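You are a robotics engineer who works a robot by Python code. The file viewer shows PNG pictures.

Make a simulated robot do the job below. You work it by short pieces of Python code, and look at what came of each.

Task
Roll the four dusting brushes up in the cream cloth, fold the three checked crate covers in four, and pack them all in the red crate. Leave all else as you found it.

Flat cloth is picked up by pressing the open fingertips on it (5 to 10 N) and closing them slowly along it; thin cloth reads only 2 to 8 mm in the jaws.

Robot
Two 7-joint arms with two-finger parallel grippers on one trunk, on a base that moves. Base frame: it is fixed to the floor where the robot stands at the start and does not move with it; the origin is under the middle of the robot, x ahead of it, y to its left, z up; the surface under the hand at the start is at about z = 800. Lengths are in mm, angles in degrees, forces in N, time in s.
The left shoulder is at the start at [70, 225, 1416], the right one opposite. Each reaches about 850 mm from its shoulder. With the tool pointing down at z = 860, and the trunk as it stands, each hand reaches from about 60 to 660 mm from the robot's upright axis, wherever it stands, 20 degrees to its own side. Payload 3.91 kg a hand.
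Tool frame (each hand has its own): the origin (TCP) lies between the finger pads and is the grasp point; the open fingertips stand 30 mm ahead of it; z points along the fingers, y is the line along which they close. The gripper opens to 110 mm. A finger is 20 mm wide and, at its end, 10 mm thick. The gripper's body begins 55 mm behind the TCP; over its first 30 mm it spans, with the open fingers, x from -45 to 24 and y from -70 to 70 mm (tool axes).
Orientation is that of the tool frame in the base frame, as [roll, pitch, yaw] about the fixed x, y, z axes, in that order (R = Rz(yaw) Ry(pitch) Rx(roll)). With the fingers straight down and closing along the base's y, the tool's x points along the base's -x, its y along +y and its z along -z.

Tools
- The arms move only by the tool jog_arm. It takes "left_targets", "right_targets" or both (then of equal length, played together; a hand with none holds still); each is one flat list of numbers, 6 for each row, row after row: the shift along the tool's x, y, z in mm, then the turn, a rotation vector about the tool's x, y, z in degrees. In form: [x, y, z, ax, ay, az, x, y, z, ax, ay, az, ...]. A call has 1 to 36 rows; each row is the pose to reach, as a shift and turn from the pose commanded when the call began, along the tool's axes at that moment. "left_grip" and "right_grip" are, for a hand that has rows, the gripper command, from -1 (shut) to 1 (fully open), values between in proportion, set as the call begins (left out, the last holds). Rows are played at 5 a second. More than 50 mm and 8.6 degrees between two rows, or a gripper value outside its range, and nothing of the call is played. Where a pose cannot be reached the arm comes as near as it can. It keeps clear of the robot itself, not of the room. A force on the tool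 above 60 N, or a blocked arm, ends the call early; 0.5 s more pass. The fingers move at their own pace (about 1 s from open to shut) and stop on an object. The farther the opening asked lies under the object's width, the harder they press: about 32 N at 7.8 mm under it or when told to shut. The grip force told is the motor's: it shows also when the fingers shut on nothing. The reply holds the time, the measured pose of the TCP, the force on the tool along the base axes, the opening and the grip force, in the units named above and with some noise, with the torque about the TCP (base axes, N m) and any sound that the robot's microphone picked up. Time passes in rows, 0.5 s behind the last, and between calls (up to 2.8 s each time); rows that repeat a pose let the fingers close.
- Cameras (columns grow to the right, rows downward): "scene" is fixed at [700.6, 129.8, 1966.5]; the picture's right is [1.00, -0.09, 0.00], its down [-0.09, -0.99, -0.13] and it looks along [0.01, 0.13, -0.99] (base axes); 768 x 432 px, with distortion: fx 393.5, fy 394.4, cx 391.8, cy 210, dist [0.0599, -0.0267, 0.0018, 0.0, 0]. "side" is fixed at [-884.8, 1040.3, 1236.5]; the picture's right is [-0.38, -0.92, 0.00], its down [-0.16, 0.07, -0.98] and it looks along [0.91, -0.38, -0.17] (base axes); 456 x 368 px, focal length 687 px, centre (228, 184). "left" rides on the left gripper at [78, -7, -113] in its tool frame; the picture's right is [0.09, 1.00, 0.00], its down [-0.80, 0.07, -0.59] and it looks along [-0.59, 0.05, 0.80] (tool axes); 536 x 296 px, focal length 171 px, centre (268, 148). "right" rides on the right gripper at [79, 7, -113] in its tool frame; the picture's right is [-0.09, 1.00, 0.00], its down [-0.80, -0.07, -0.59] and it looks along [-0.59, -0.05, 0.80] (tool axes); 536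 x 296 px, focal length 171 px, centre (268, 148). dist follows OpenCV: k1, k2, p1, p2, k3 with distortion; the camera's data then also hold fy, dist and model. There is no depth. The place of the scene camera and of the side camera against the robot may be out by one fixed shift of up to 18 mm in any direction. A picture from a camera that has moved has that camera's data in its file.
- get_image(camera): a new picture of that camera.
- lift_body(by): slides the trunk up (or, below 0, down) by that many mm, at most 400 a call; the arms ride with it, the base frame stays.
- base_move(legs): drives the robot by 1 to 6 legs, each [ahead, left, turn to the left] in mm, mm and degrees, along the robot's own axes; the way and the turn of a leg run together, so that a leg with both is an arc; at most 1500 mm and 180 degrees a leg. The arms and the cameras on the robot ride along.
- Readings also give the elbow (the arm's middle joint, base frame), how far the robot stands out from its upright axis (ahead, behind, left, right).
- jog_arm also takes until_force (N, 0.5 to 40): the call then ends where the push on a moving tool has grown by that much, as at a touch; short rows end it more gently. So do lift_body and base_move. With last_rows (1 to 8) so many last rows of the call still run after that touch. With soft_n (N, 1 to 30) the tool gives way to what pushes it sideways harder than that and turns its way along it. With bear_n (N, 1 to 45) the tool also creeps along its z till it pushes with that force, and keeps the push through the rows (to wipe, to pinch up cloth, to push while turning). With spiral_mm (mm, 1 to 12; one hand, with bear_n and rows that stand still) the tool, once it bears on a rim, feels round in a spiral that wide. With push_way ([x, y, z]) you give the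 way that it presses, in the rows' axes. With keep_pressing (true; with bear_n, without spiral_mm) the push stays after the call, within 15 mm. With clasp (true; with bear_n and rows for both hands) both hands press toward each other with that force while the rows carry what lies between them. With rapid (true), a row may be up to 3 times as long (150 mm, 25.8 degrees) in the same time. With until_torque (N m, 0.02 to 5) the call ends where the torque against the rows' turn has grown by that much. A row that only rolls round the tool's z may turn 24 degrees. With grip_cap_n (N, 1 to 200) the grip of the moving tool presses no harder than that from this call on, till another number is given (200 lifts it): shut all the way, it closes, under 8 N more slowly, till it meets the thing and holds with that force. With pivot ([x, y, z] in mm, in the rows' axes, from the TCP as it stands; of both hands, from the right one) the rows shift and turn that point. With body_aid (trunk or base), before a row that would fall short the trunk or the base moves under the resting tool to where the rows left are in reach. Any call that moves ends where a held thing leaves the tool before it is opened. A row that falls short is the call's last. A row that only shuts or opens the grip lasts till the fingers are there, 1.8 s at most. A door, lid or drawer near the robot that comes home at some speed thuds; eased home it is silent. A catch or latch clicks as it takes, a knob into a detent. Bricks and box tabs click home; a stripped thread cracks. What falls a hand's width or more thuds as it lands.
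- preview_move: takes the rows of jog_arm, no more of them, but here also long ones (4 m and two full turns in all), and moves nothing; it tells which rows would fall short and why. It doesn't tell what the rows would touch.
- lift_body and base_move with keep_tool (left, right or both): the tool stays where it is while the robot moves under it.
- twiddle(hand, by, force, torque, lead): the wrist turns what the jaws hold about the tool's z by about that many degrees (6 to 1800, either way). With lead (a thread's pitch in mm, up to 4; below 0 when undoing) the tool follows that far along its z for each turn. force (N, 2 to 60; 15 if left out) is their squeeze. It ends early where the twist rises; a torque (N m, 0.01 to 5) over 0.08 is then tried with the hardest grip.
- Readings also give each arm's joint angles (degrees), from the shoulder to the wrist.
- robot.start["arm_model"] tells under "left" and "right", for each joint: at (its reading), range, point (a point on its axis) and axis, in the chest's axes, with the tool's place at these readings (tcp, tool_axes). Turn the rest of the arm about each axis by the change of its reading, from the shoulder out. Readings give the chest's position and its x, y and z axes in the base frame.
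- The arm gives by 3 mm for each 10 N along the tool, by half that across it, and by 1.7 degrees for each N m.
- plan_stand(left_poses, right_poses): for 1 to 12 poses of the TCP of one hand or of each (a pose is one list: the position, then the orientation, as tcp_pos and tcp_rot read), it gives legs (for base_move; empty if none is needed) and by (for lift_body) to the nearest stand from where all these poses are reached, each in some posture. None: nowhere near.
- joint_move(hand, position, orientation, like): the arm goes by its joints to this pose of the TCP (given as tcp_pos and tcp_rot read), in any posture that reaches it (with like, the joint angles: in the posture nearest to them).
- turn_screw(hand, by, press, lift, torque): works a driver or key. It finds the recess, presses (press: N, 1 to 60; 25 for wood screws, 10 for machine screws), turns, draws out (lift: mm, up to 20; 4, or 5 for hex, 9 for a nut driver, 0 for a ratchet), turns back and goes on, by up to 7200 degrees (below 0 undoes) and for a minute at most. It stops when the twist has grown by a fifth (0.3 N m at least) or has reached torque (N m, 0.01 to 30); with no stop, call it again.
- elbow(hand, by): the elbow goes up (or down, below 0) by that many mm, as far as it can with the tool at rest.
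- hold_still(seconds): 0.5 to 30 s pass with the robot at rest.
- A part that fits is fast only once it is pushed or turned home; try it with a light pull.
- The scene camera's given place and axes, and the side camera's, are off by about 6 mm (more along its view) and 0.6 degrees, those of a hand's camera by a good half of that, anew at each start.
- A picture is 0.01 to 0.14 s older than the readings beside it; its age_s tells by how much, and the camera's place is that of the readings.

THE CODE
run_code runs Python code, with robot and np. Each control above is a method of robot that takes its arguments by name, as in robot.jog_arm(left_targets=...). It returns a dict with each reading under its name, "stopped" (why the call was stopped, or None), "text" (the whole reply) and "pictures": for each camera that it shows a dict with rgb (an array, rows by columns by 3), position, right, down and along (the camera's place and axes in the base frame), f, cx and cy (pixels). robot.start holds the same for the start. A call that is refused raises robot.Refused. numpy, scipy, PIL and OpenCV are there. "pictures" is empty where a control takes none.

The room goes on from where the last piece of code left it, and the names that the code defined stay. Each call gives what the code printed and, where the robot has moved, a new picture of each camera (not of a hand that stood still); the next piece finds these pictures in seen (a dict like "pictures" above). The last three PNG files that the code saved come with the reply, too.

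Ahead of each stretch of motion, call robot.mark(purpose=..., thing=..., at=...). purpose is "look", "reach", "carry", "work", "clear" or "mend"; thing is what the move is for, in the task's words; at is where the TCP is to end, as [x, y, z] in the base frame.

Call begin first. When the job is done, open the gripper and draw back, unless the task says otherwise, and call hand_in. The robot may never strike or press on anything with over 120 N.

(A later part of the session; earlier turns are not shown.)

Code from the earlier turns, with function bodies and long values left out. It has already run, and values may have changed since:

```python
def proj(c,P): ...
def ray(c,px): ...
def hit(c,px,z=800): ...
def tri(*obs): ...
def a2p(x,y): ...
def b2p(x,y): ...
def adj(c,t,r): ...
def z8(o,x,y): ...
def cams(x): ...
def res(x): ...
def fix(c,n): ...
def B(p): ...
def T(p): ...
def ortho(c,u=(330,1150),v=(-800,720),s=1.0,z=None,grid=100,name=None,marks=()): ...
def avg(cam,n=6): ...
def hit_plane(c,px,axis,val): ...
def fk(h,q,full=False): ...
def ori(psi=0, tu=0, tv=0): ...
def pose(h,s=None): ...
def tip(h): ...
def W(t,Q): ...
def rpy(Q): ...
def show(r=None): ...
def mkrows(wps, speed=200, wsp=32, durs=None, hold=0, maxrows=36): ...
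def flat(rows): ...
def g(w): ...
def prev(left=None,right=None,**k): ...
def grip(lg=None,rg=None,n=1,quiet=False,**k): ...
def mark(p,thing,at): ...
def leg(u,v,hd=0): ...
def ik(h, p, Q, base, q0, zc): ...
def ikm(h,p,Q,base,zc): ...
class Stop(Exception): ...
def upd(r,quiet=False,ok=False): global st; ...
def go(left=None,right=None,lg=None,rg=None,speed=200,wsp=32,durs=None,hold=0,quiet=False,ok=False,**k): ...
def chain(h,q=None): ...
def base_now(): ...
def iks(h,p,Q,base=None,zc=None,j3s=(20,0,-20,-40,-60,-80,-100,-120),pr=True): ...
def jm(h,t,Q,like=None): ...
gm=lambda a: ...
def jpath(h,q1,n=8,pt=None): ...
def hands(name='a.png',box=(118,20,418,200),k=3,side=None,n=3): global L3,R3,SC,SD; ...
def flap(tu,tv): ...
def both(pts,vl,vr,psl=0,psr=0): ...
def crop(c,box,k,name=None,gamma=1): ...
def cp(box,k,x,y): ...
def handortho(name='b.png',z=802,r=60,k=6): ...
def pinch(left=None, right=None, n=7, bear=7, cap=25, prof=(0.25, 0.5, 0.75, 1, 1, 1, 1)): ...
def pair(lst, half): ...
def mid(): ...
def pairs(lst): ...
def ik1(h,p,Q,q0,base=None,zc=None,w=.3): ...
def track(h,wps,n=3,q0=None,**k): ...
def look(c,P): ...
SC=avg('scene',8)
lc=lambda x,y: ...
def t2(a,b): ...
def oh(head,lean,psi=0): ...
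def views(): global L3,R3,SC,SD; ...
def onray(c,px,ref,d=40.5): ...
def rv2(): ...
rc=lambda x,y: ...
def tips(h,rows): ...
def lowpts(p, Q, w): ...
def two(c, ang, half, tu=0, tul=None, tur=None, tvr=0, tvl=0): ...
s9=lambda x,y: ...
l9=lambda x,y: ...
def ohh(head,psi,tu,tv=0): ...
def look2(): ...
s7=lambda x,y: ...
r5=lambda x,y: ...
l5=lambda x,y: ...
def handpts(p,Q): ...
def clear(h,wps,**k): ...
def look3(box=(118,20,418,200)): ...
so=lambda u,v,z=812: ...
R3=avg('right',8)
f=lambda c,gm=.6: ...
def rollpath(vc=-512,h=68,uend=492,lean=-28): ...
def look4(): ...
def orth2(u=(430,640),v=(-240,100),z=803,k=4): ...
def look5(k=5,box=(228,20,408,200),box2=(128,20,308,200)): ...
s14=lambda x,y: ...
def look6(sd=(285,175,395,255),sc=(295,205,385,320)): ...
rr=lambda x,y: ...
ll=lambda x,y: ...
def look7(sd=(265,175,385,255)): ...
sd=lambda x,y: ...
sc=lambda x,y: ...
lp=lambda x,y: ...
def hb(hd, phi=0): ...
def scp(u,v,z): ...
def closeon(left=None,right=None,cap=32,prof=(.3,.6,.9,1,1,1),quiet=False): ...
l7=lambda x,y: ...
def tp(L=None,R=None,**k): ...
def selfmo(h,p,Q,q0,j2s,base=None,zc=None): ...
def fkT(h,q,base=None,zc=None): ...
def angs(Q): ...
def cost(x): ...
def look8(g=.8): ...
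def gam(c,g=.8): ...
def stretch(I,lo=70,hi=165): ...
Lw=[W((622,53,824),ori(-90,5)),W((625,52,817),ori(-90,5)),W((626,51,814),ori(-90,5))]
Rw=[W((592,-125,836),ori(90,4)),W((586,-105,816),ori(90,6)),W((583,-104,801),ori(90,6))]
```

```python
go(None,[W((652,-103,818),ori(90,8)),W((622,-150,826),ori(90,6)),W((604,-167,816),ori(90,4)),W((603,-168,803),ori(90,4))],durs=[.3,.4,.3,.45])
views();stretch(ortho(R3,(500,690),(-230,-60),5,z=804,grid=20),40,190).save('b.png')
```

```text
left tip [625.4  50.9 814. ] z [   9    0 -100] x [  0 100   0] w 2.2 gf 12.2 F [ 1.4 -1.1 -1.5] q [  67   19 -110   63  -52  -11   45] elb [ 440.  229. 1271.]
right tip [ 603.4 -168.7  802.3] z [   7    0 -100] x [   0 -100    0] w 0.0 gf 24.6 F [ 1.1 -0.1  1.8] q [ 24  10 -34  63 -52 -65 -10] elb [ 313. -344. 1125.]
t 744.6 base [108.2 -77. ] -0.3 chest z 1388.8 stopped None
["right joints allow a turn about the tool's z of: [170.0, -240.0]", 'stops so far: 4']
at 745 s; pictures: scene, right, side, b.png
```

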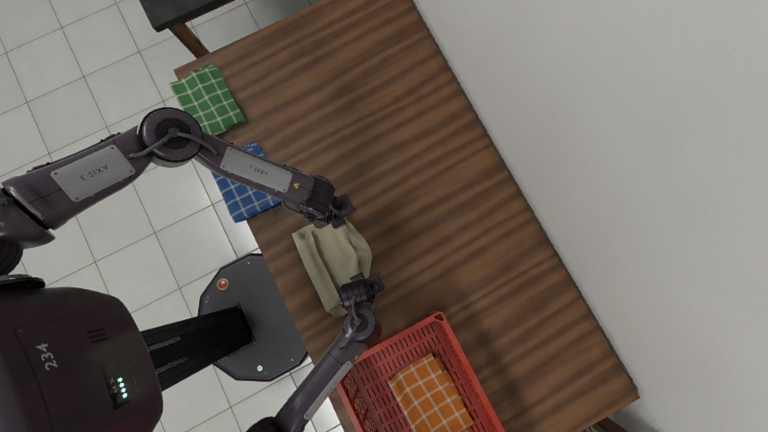

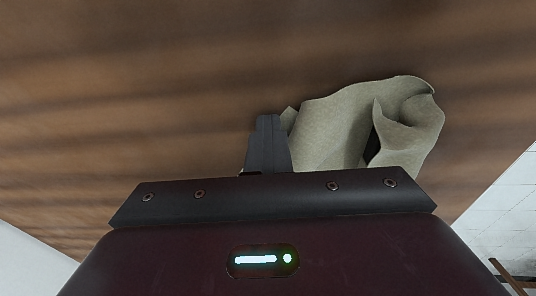

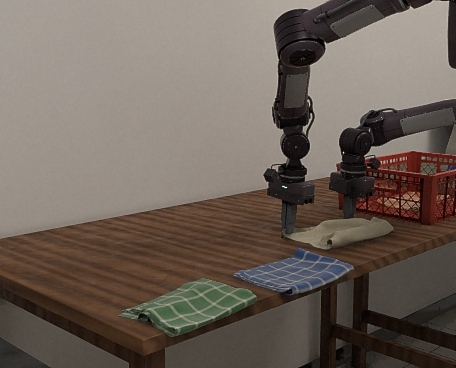

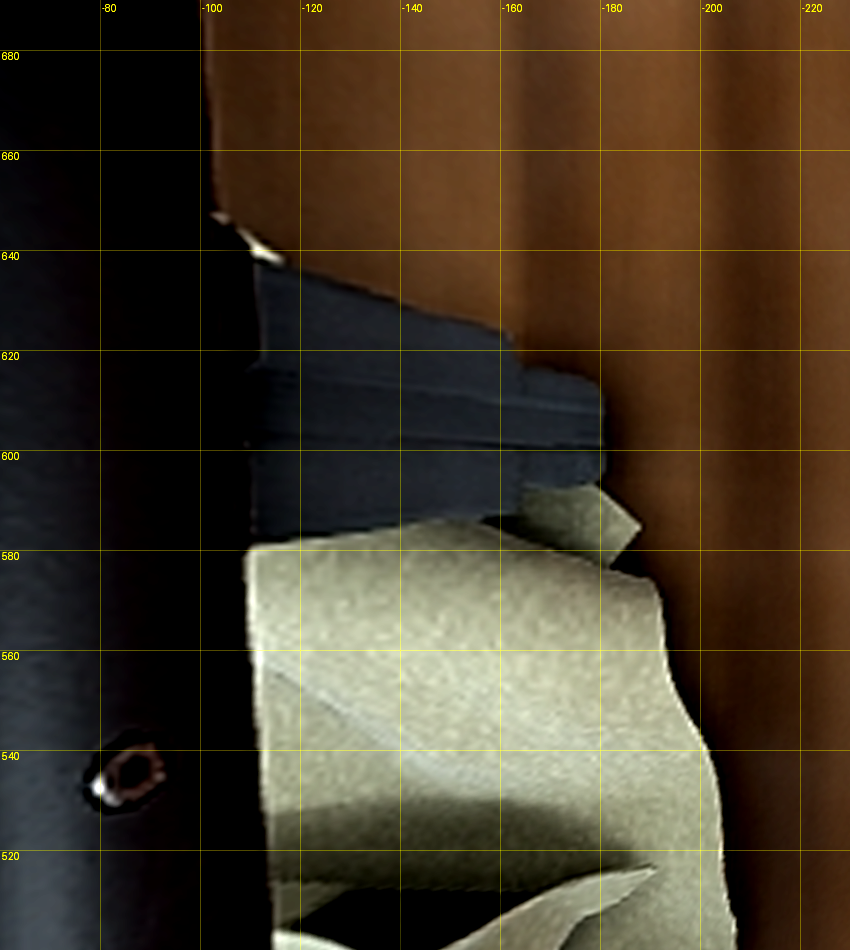

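```python
mark('work','straighten the cream cloth tail',(656,-178,830))
go(None,[W((607,-170,801.7),ori(91,4)),W((660,-179,801.7),ori(100,7))],durs=[.4,.9],bear_n=6)
look8();stretch(ortho(gam(SC),(440,690),(-220,100),4,z=808,grid=20),40,165).save('c.png')
stretch(ortho(R3,(470,690),(-230,-60),5,z=804,grid=20),40,190).save('b.png')
```

```text
left tip [625.4  51.1 814.1] z [   9    0 -100] x [  0 100   0] w 2.2 gf 12.3 F [ 1.6 -0.9 -1.5] q [  67   19 -110   63  -52  -11   45] elb [ 441.  230. 1271.]
right tip [ 660.6 -179.9  802.2] z [ 11   0 -99] x [ 17 -99   2] w 0.0 gf 24.7 F [-2.3  2.   3. ] q [ 35   9 -40  49 -48 -57 -23] elb [ 358. -337. 1153.]
t 746.4 base [108.2 -77. ] -0.3 chest z 1388.8 stopped None
["right joints allow a turn about the tool's z of: [150.0, -230.0]", 'stops so far: 4']
at 747 s; pictures: scene, right, side, h.png, c.png, b.png
```

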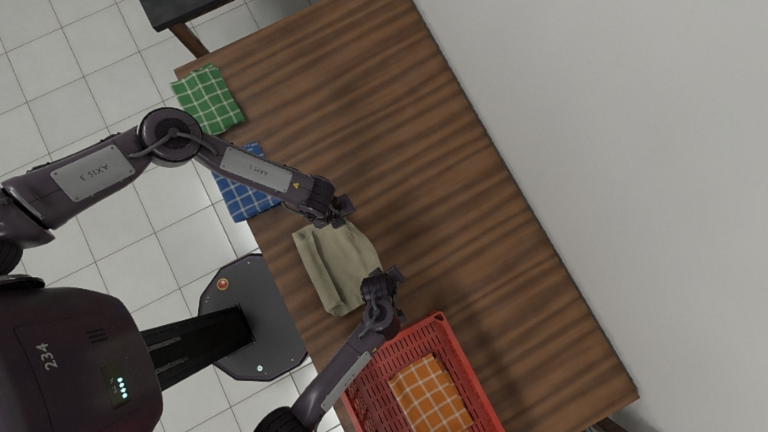

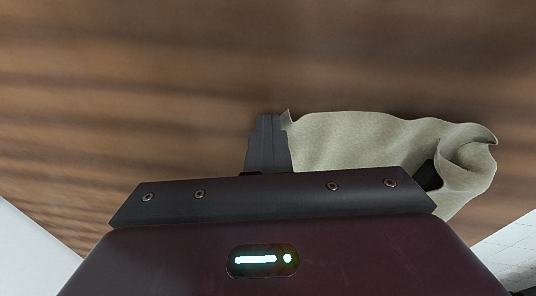

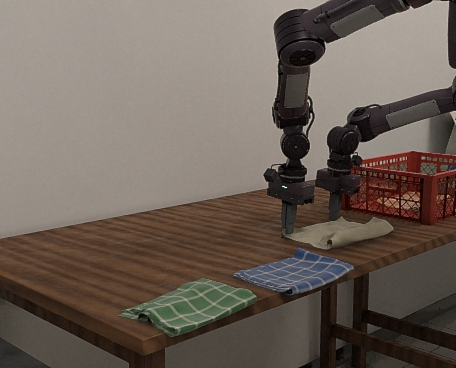

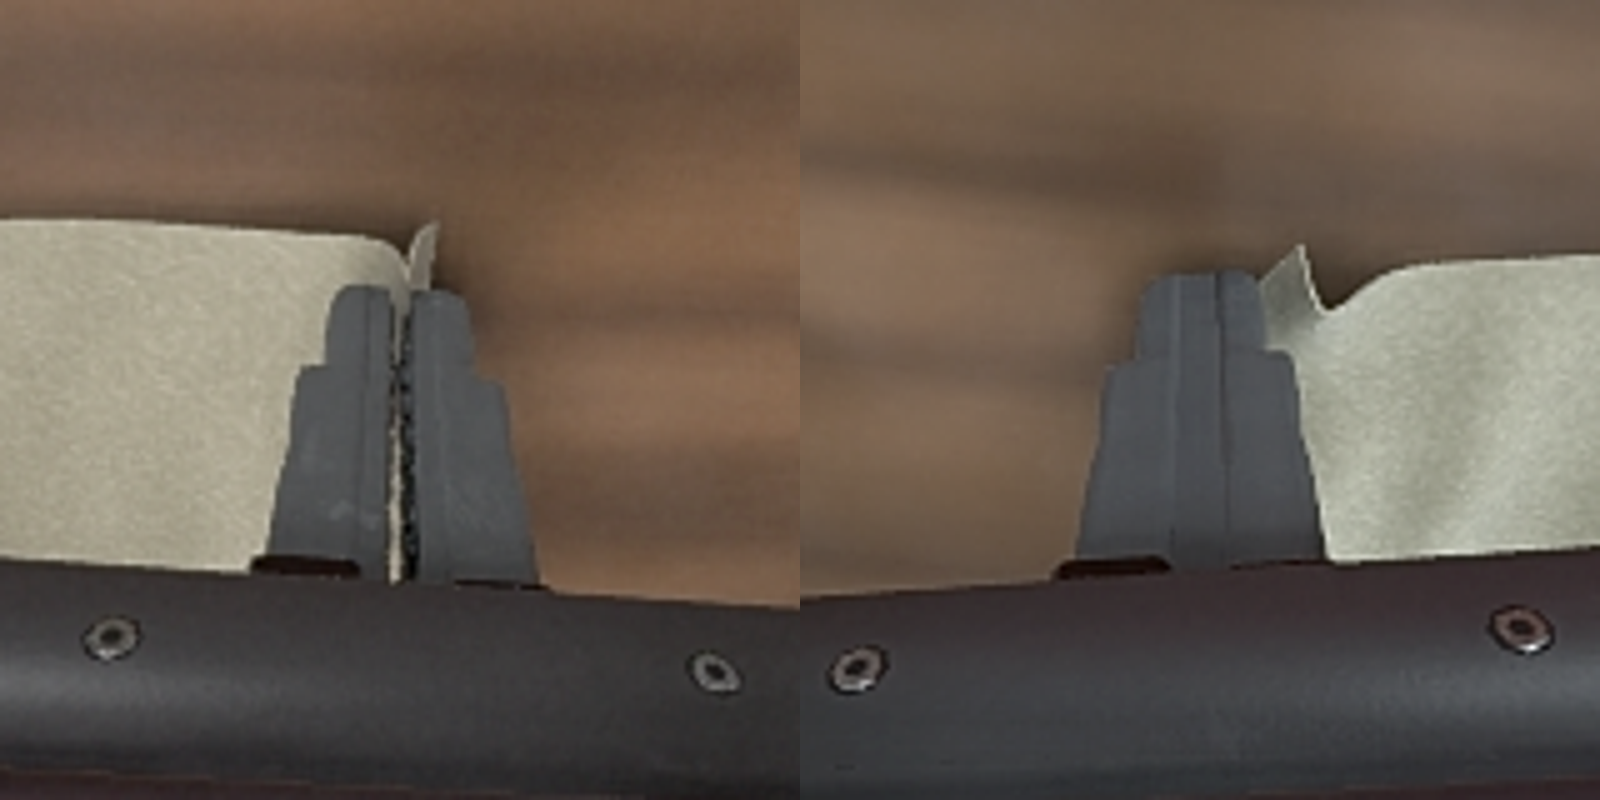

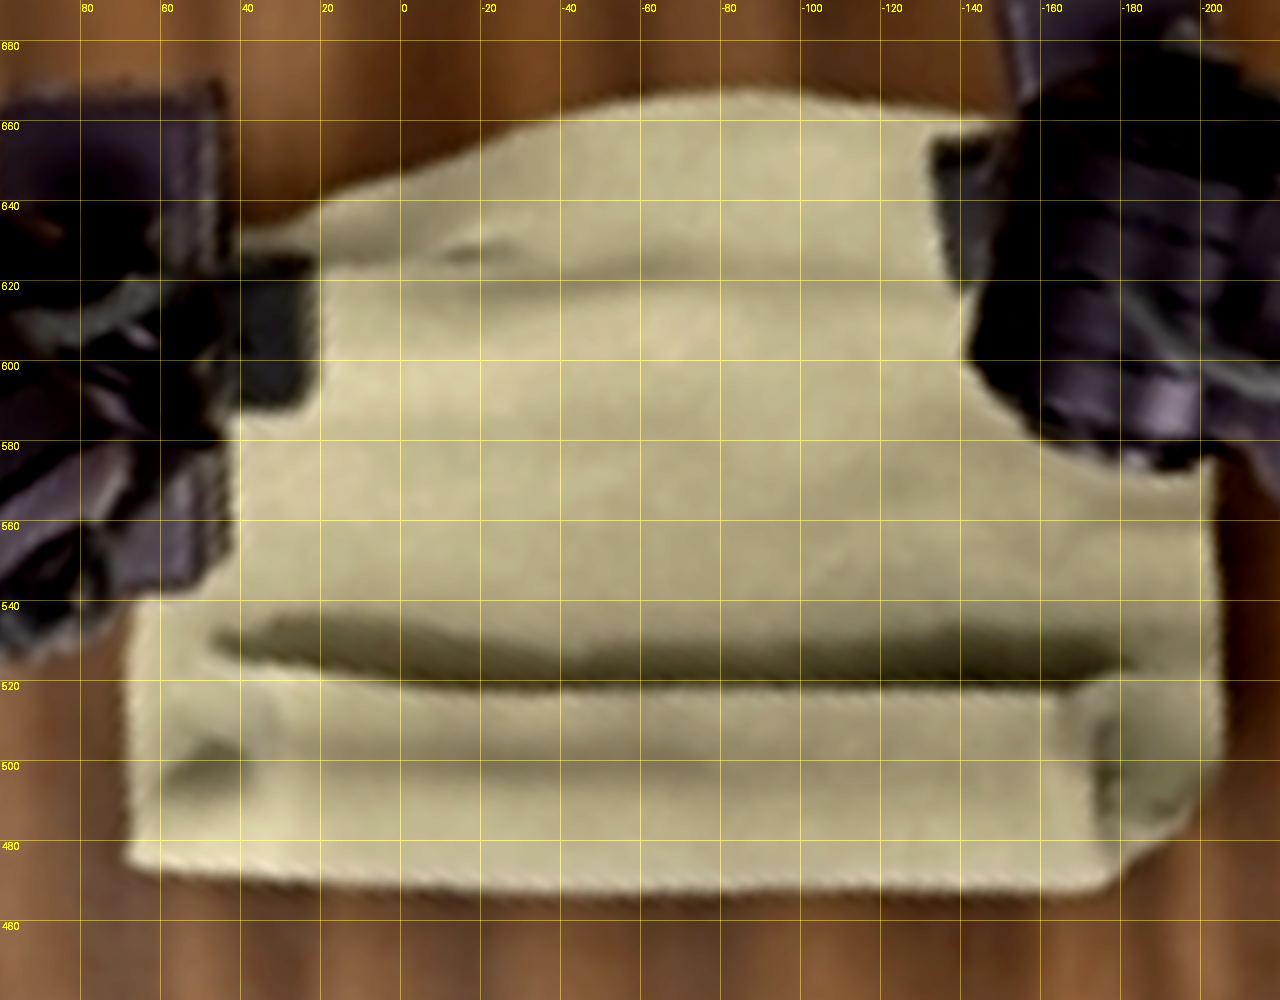

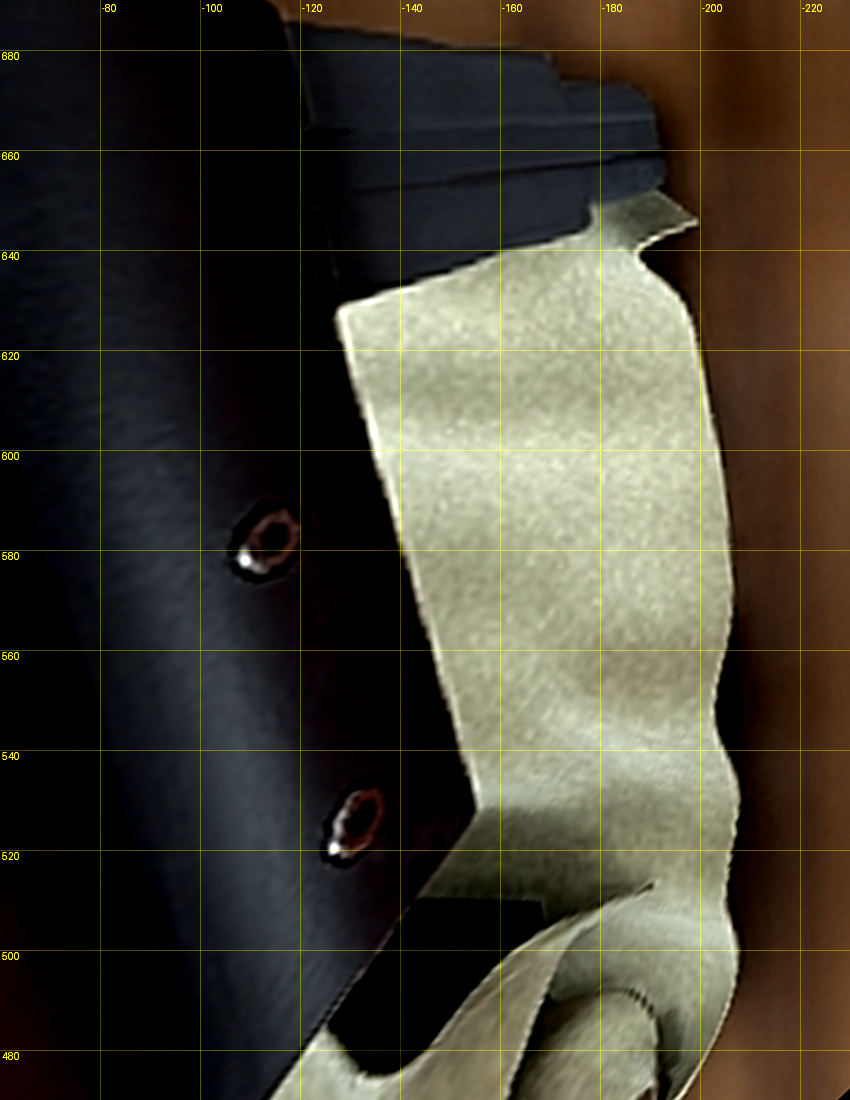

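```python
mark('reach','cream cloth tail, right corner',(636,-184,830))
go(None,[W((658,-181,820),ori(97,5)),W((640,-184,826),ori(91,1)),W((636,-184,812),ori(90,0)),W((636,-184,799.8),ori(90,0))],rg=36,durs=[.35,.4,.3,.45],quiet=True)
pinch(right=(-10,0),bear=7,cap=200,prof=(.25,.5,.75,1,1,1))
look8()
```

```text
left tip [625.2  51.1 814.2] z [   9    0 -100] x [  0 100   0] w 2.2 gf 12.1 F [ 1.9 -1.  -1.7] q [  67   19 -110   63  -52  -11   45] elb [ 440.  229. 1271.]
right tip [ 627.2 -182.6  801.1] z [   1    0 -100] x [   0 -100    0] w 2.0 gf 32.1 F [2.6 1.4 6.8] q [ 32   7 -31  50 -55 -64 -14] elb [ 346. -329. 1143.]
t 749.9 base [108.2 -77. ] -0.3 chest z 1388.8 stopped None
["right joints allow a turn about the tool's z of: [170.0, -240.0]", 'stops so far: 4']
at 750 s; pictures: scene, right, side, a.png, h.png
```

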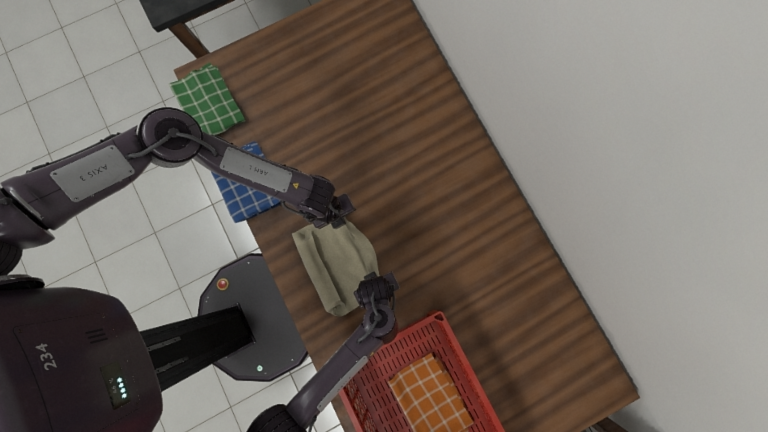

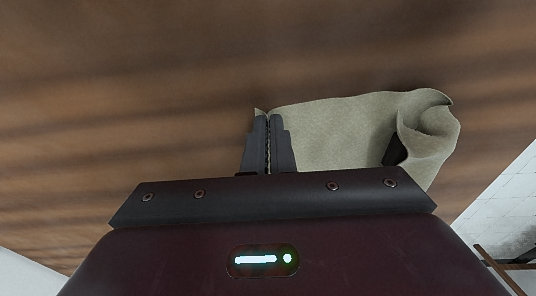

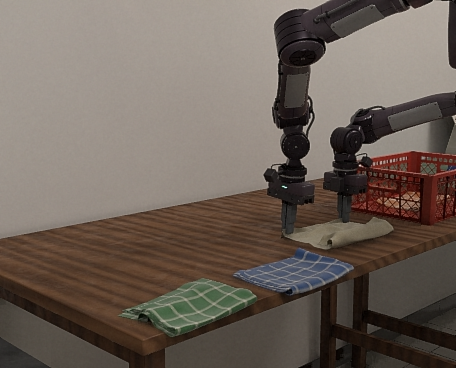

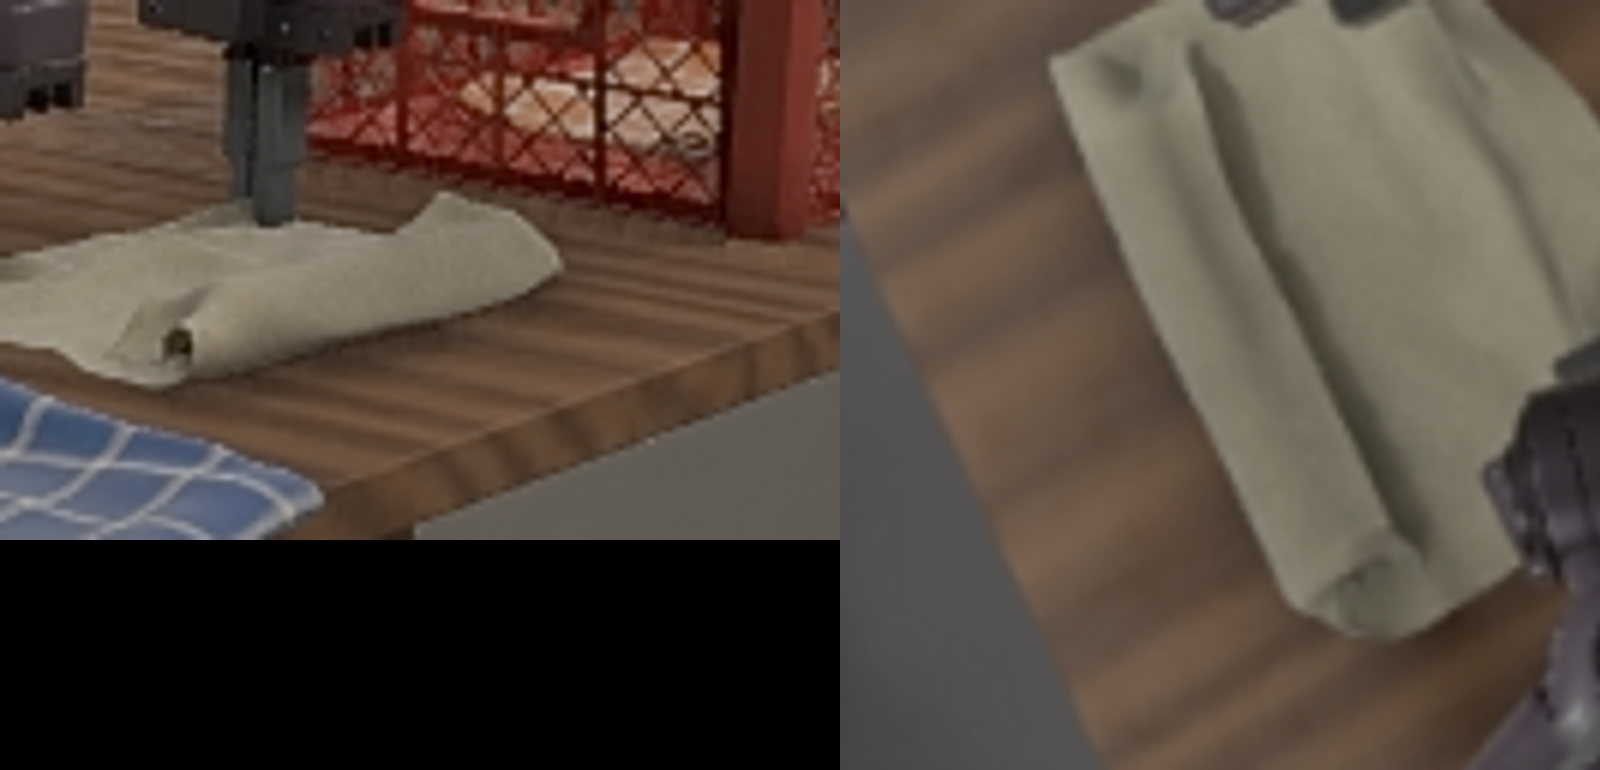

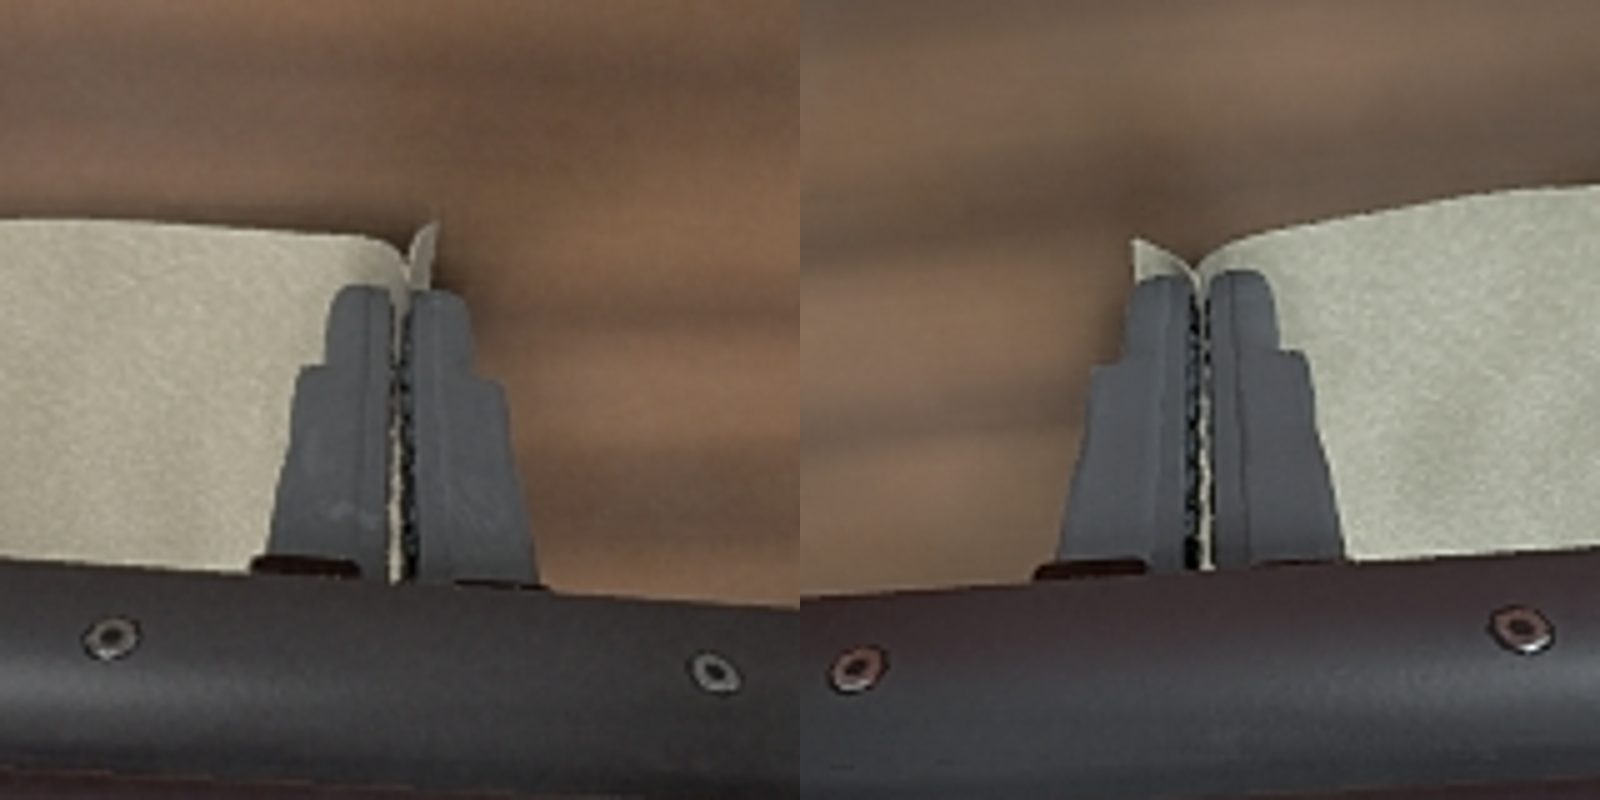

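```python
pts=[(620,832,5),(592,881,10),(542,910,17),(480,905,24),(442,872,28),(431,836,30),(432,816,30)]
Lw,Rw=both(pts,51,-184,-90,90)
du=[.5,.42,.42,.42,.42,.4,.5]
print(tp(Lw,Rw,durs=du))
mark('work','roll the brushes up in the cream cloth',Lw[-1][0])
go(Lw,Rw,durs=du)
look8();stretch(ortho(gam(SC),(380,560),(-220,100),4,z=815,grid=20),40,165).save('c.png')
```

```text
(16, 'every row is in reach')
left tip [432.2  49.6 816.4] z [ 50   0 -87] x [  0 100   0] w 2.2 gf 12.3 F [ 3.2 -0.5 -1. ] q [  68   26 -142  109  -13  -64   58] elb [ 425.  270. 1271.]
right tip [ 430.  -185.2  813.9] z [ 50   0 -87] x [   0 -100    0] w 2.0 gf 32.2 F [1.4 2.  0.8] q [  37   42 -112  107   18  -64    0] elb [ 310. -488. 1196.]
t 753.5 base [108.2 -77. ] -0.3 chest z 1388.8 stopped None
["left joints allow a turn about the tool's z of: [240.0, -270.0]", "right joints allow a turn about the tool's z of: [270.0, -250.0]", 'stops so far: 4']
at 756 s; pictures: scene, right, left, side, a.png, h.png, c.png
```

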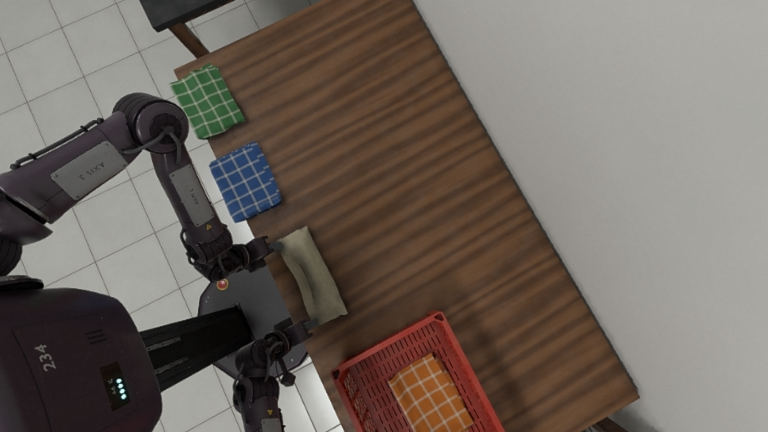

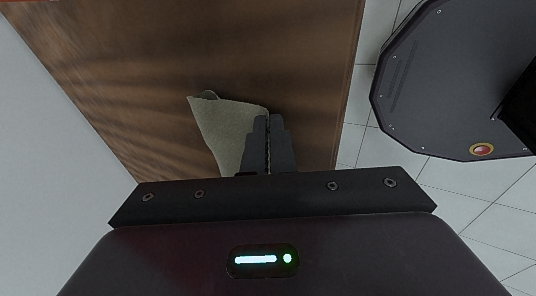

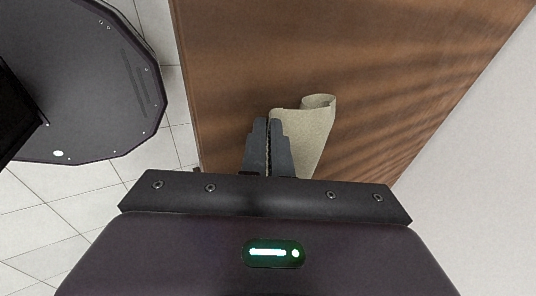

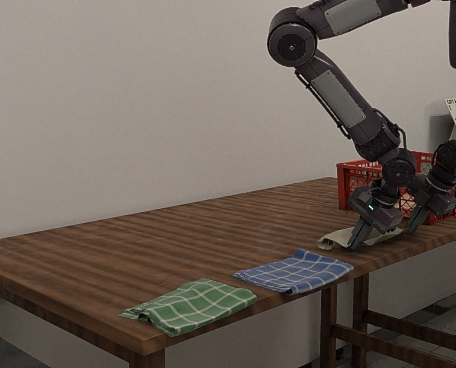

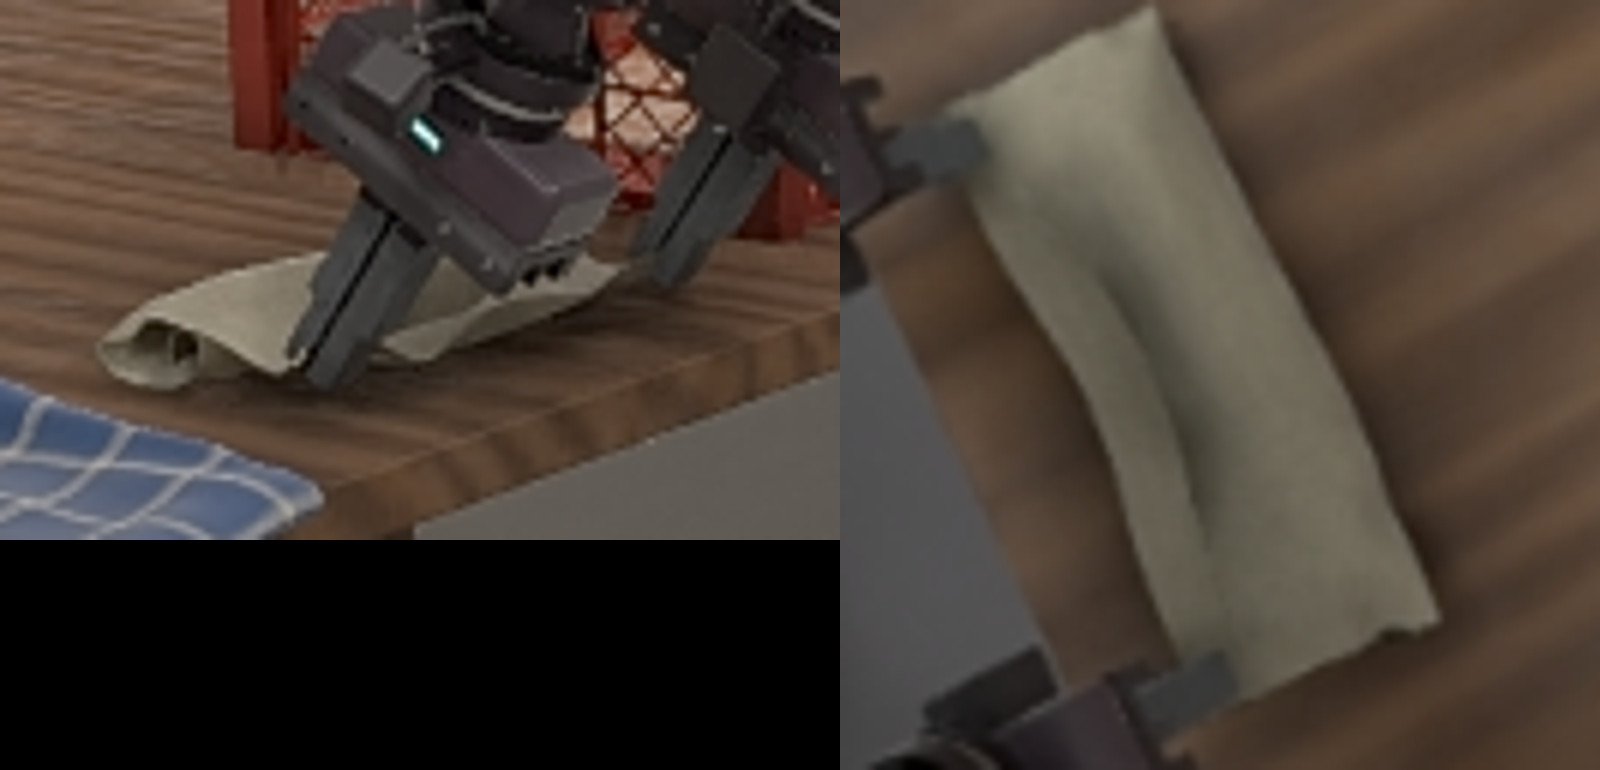

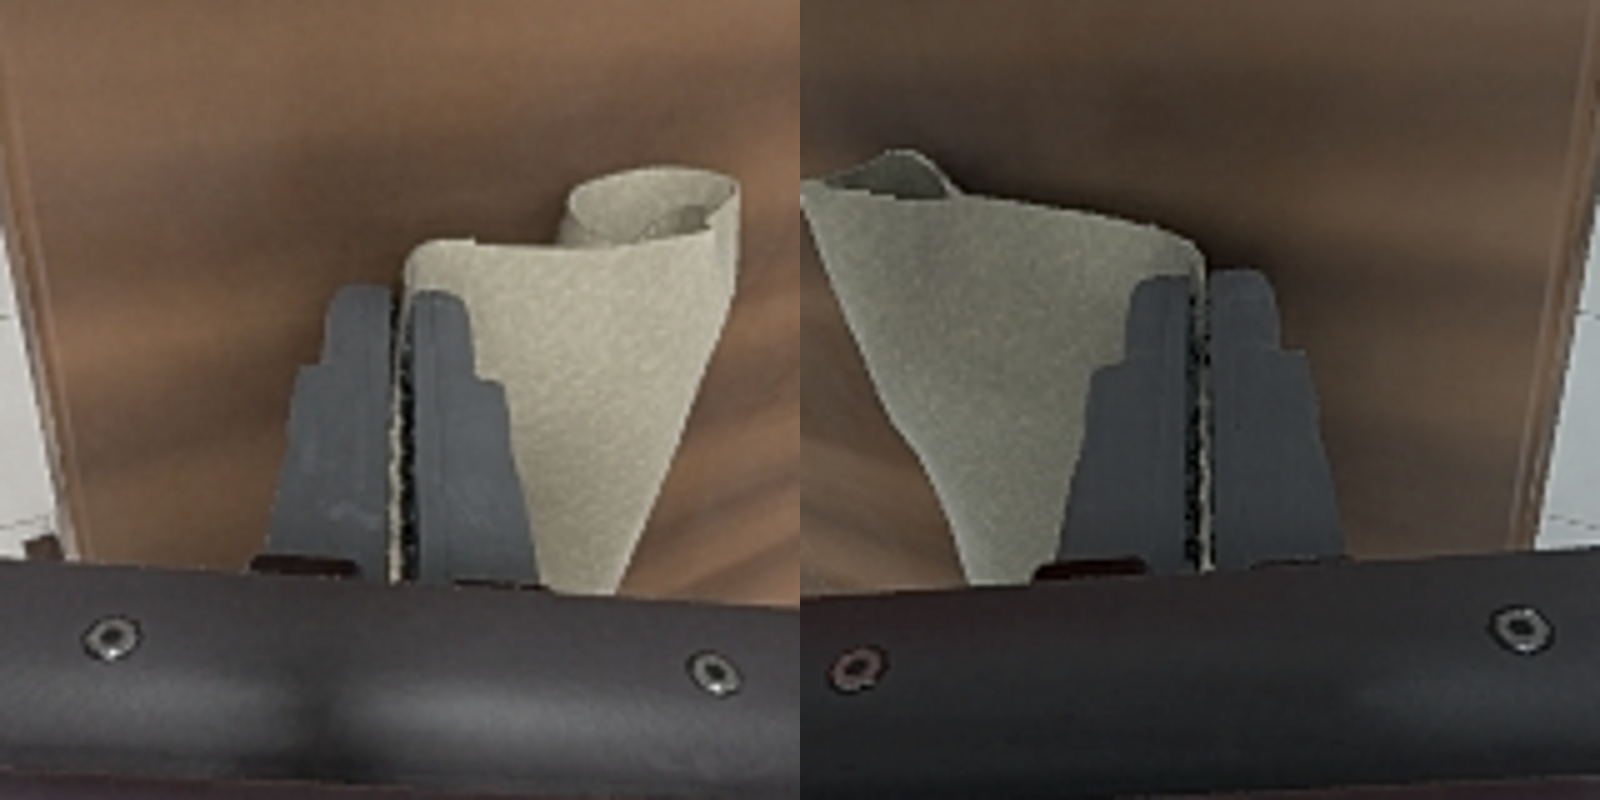

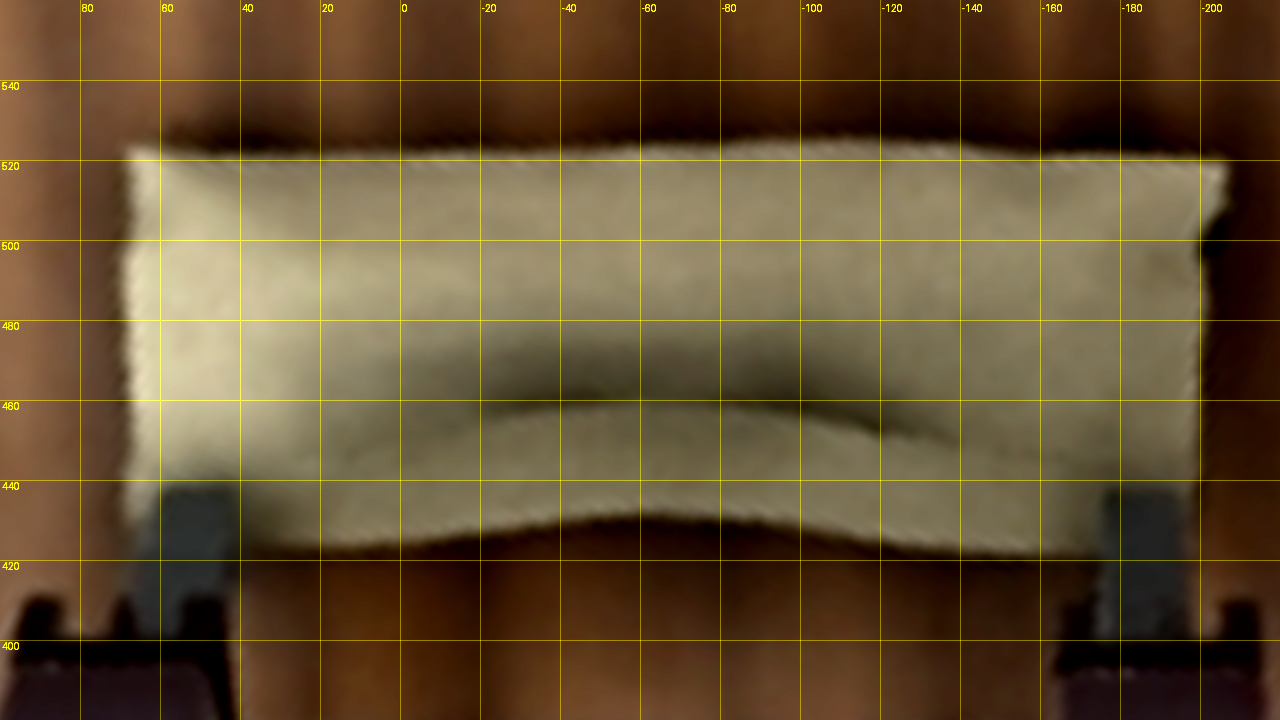

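```python
Lw=[W((427,51,813),ori(-90,22)),W((423,52,809),ori(-90,12))];Rw=[W((426,-186,813),ori(90,22)),W((422,-187,809),ori(90,12))]
go(Lw,Rw,durs=[.4,.5],quiet=True)
mark('clear','cream cloth',(385,52,838))
Lw=[W((422,52,809),ori(-90,8)),W((412,52,807.5),ori(-90,6)),W((388,52,807.5),ori(-90,6)),W((384,52,830),ori(-90,6))]
Rw=[W((421,-187,809),ori(90,9)),W((411,-187,808),ori(90,8)),W((387,-187,808),ori(90,8)),W((383,-187,830),ori(90,9))]
track('right',Rw,n=1)
print(tp(Lw,Rw,durs=[.5,.3,.35,.4]))
look8()
```

```text
r [ 14  37 -63 102 -49 -61  22] 0.0 [ 248. -471. 1149.]
r [ 14  37 -62 102 -51 -62  23] 0.0 [ 244. -472. 1148.]
r [ 12  39 -65 106 -47 -63  23] 0.0 [ 236. -480. 1152.]
r [ 10  40 -62 110 -51 -65  26] 0.0 [ 229. -484. 1153.]
(8, 'every row is in reach')
at 757 s; pictures: scene, right, left, side, a.png, h.png
```

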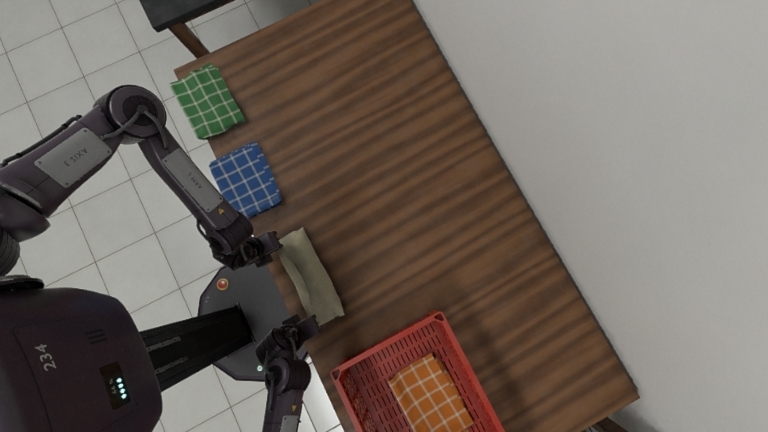

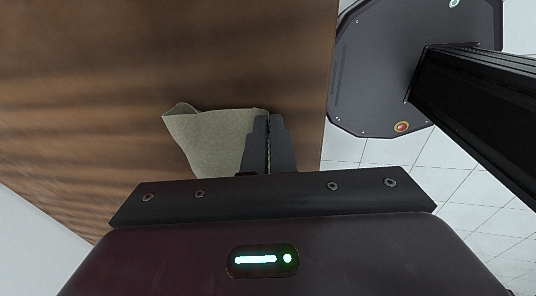

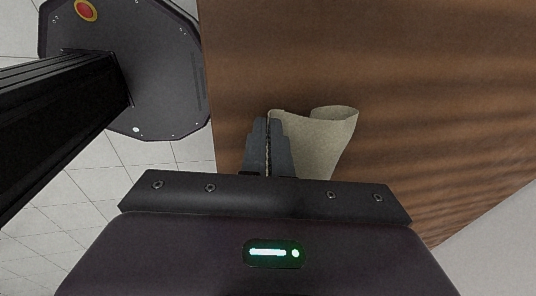

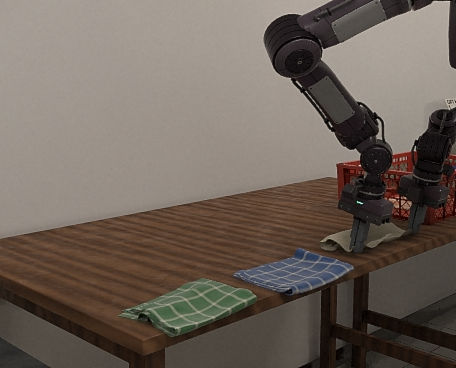

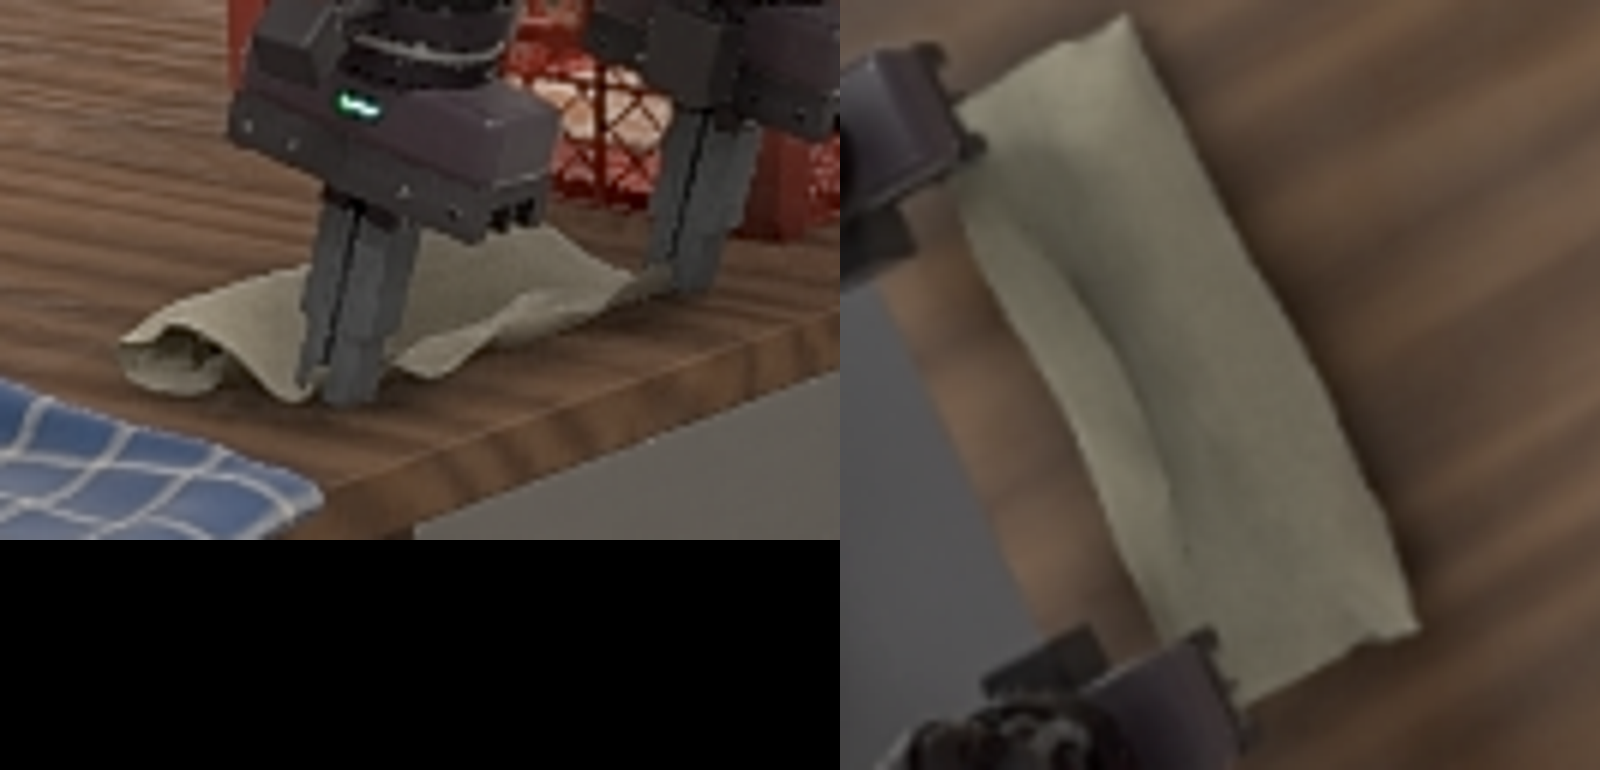

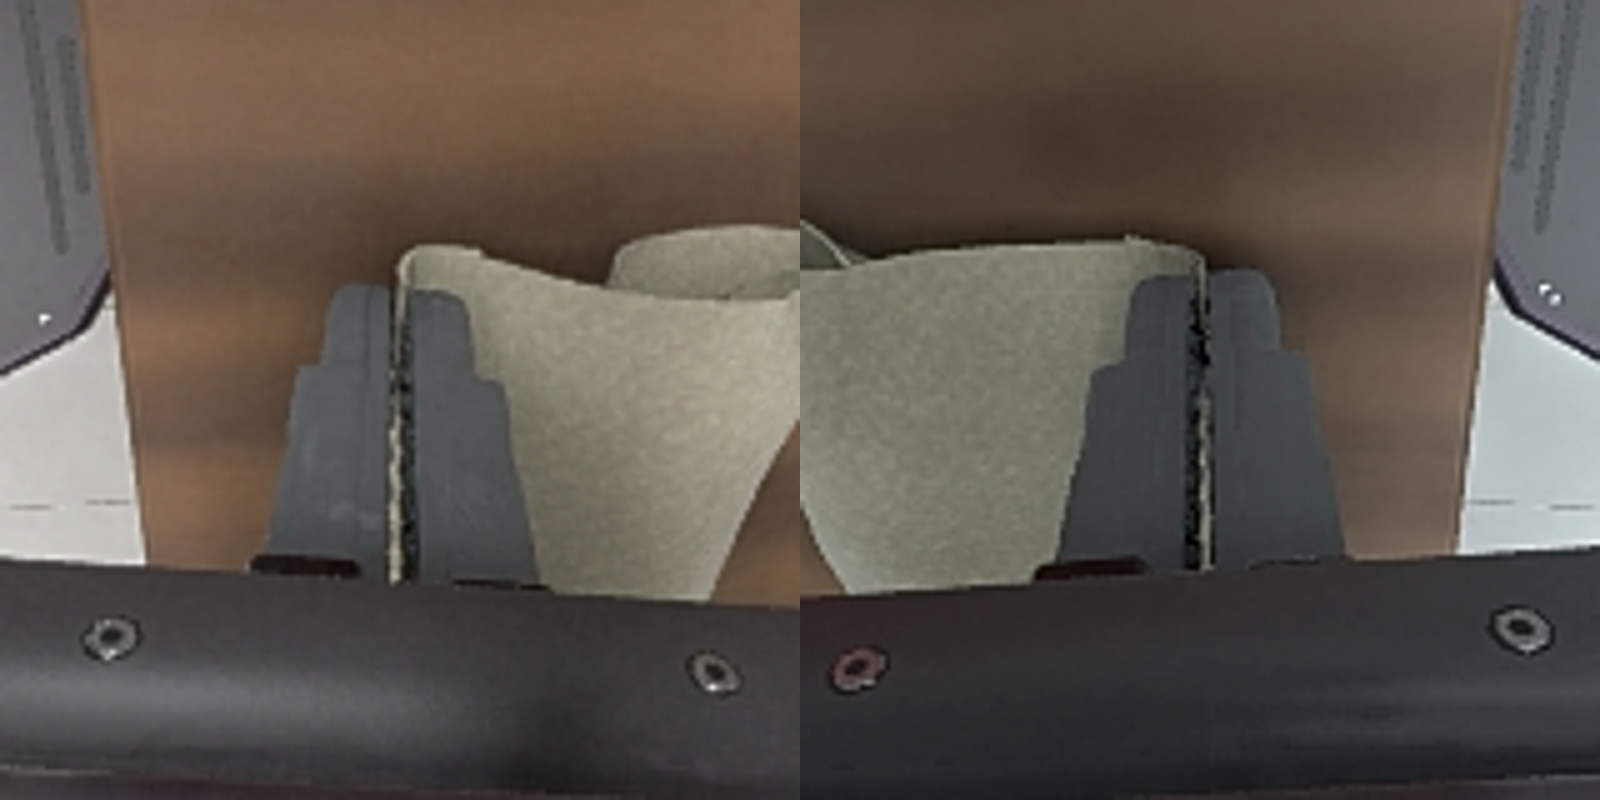

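```python
Lw=[W((426,52,810),ori(-90,7)),W((416,52,807.5),ori(-90,5)),W((388,52,807),ori(-90,5)),W((386,52,832),ori(-90,5))]
Rw=[W((425,-187,810),ori(90,8)),W((415,-187,807.5),ori(90,7)),W((387,-187,807.5),ori(90,7)),W((385,-187,832),ori(90,8))]
go(Lw,Rw,lg=26,rg=26,durs=[.65,.3,.35,.4])
look8();stretch(ortho(gam(SC),(370,550),(-220,100),4,z=812,grid=20),40,165).save('c.png')
```

```text
left tip [385.4  52.5 832.3] z [   9    0 -100] x [  0 100   0] w 26.2 gf 0.0 F [ 3.5 -2.2 -3.2] q [  60   38 -116  111  -51  -42   65] elb [ 387.  319. 1258.]
right tip [ 385.3 -186.3  832.8] z [ 14   0 -99] x [   0 -100    0] w 26.0 gf 0.0 F [ 0.5  1.3 -1.4] q [  9  39 -59 110 -56 -65  28] elb [ 224. -478. 1150.]
t 759.7 base [108.2 -77. ] -0.3 chest z 1388.5 stopped None
["left joints allow a turn about the tool's z of: [250.0, -300.0]", "right joints allow a turn about the tool's z of: [290.0, -260.0]", 'stops so far: 4']
at 760 s; pictures: scene, right, left, side, a.png, h.png, c.png
```

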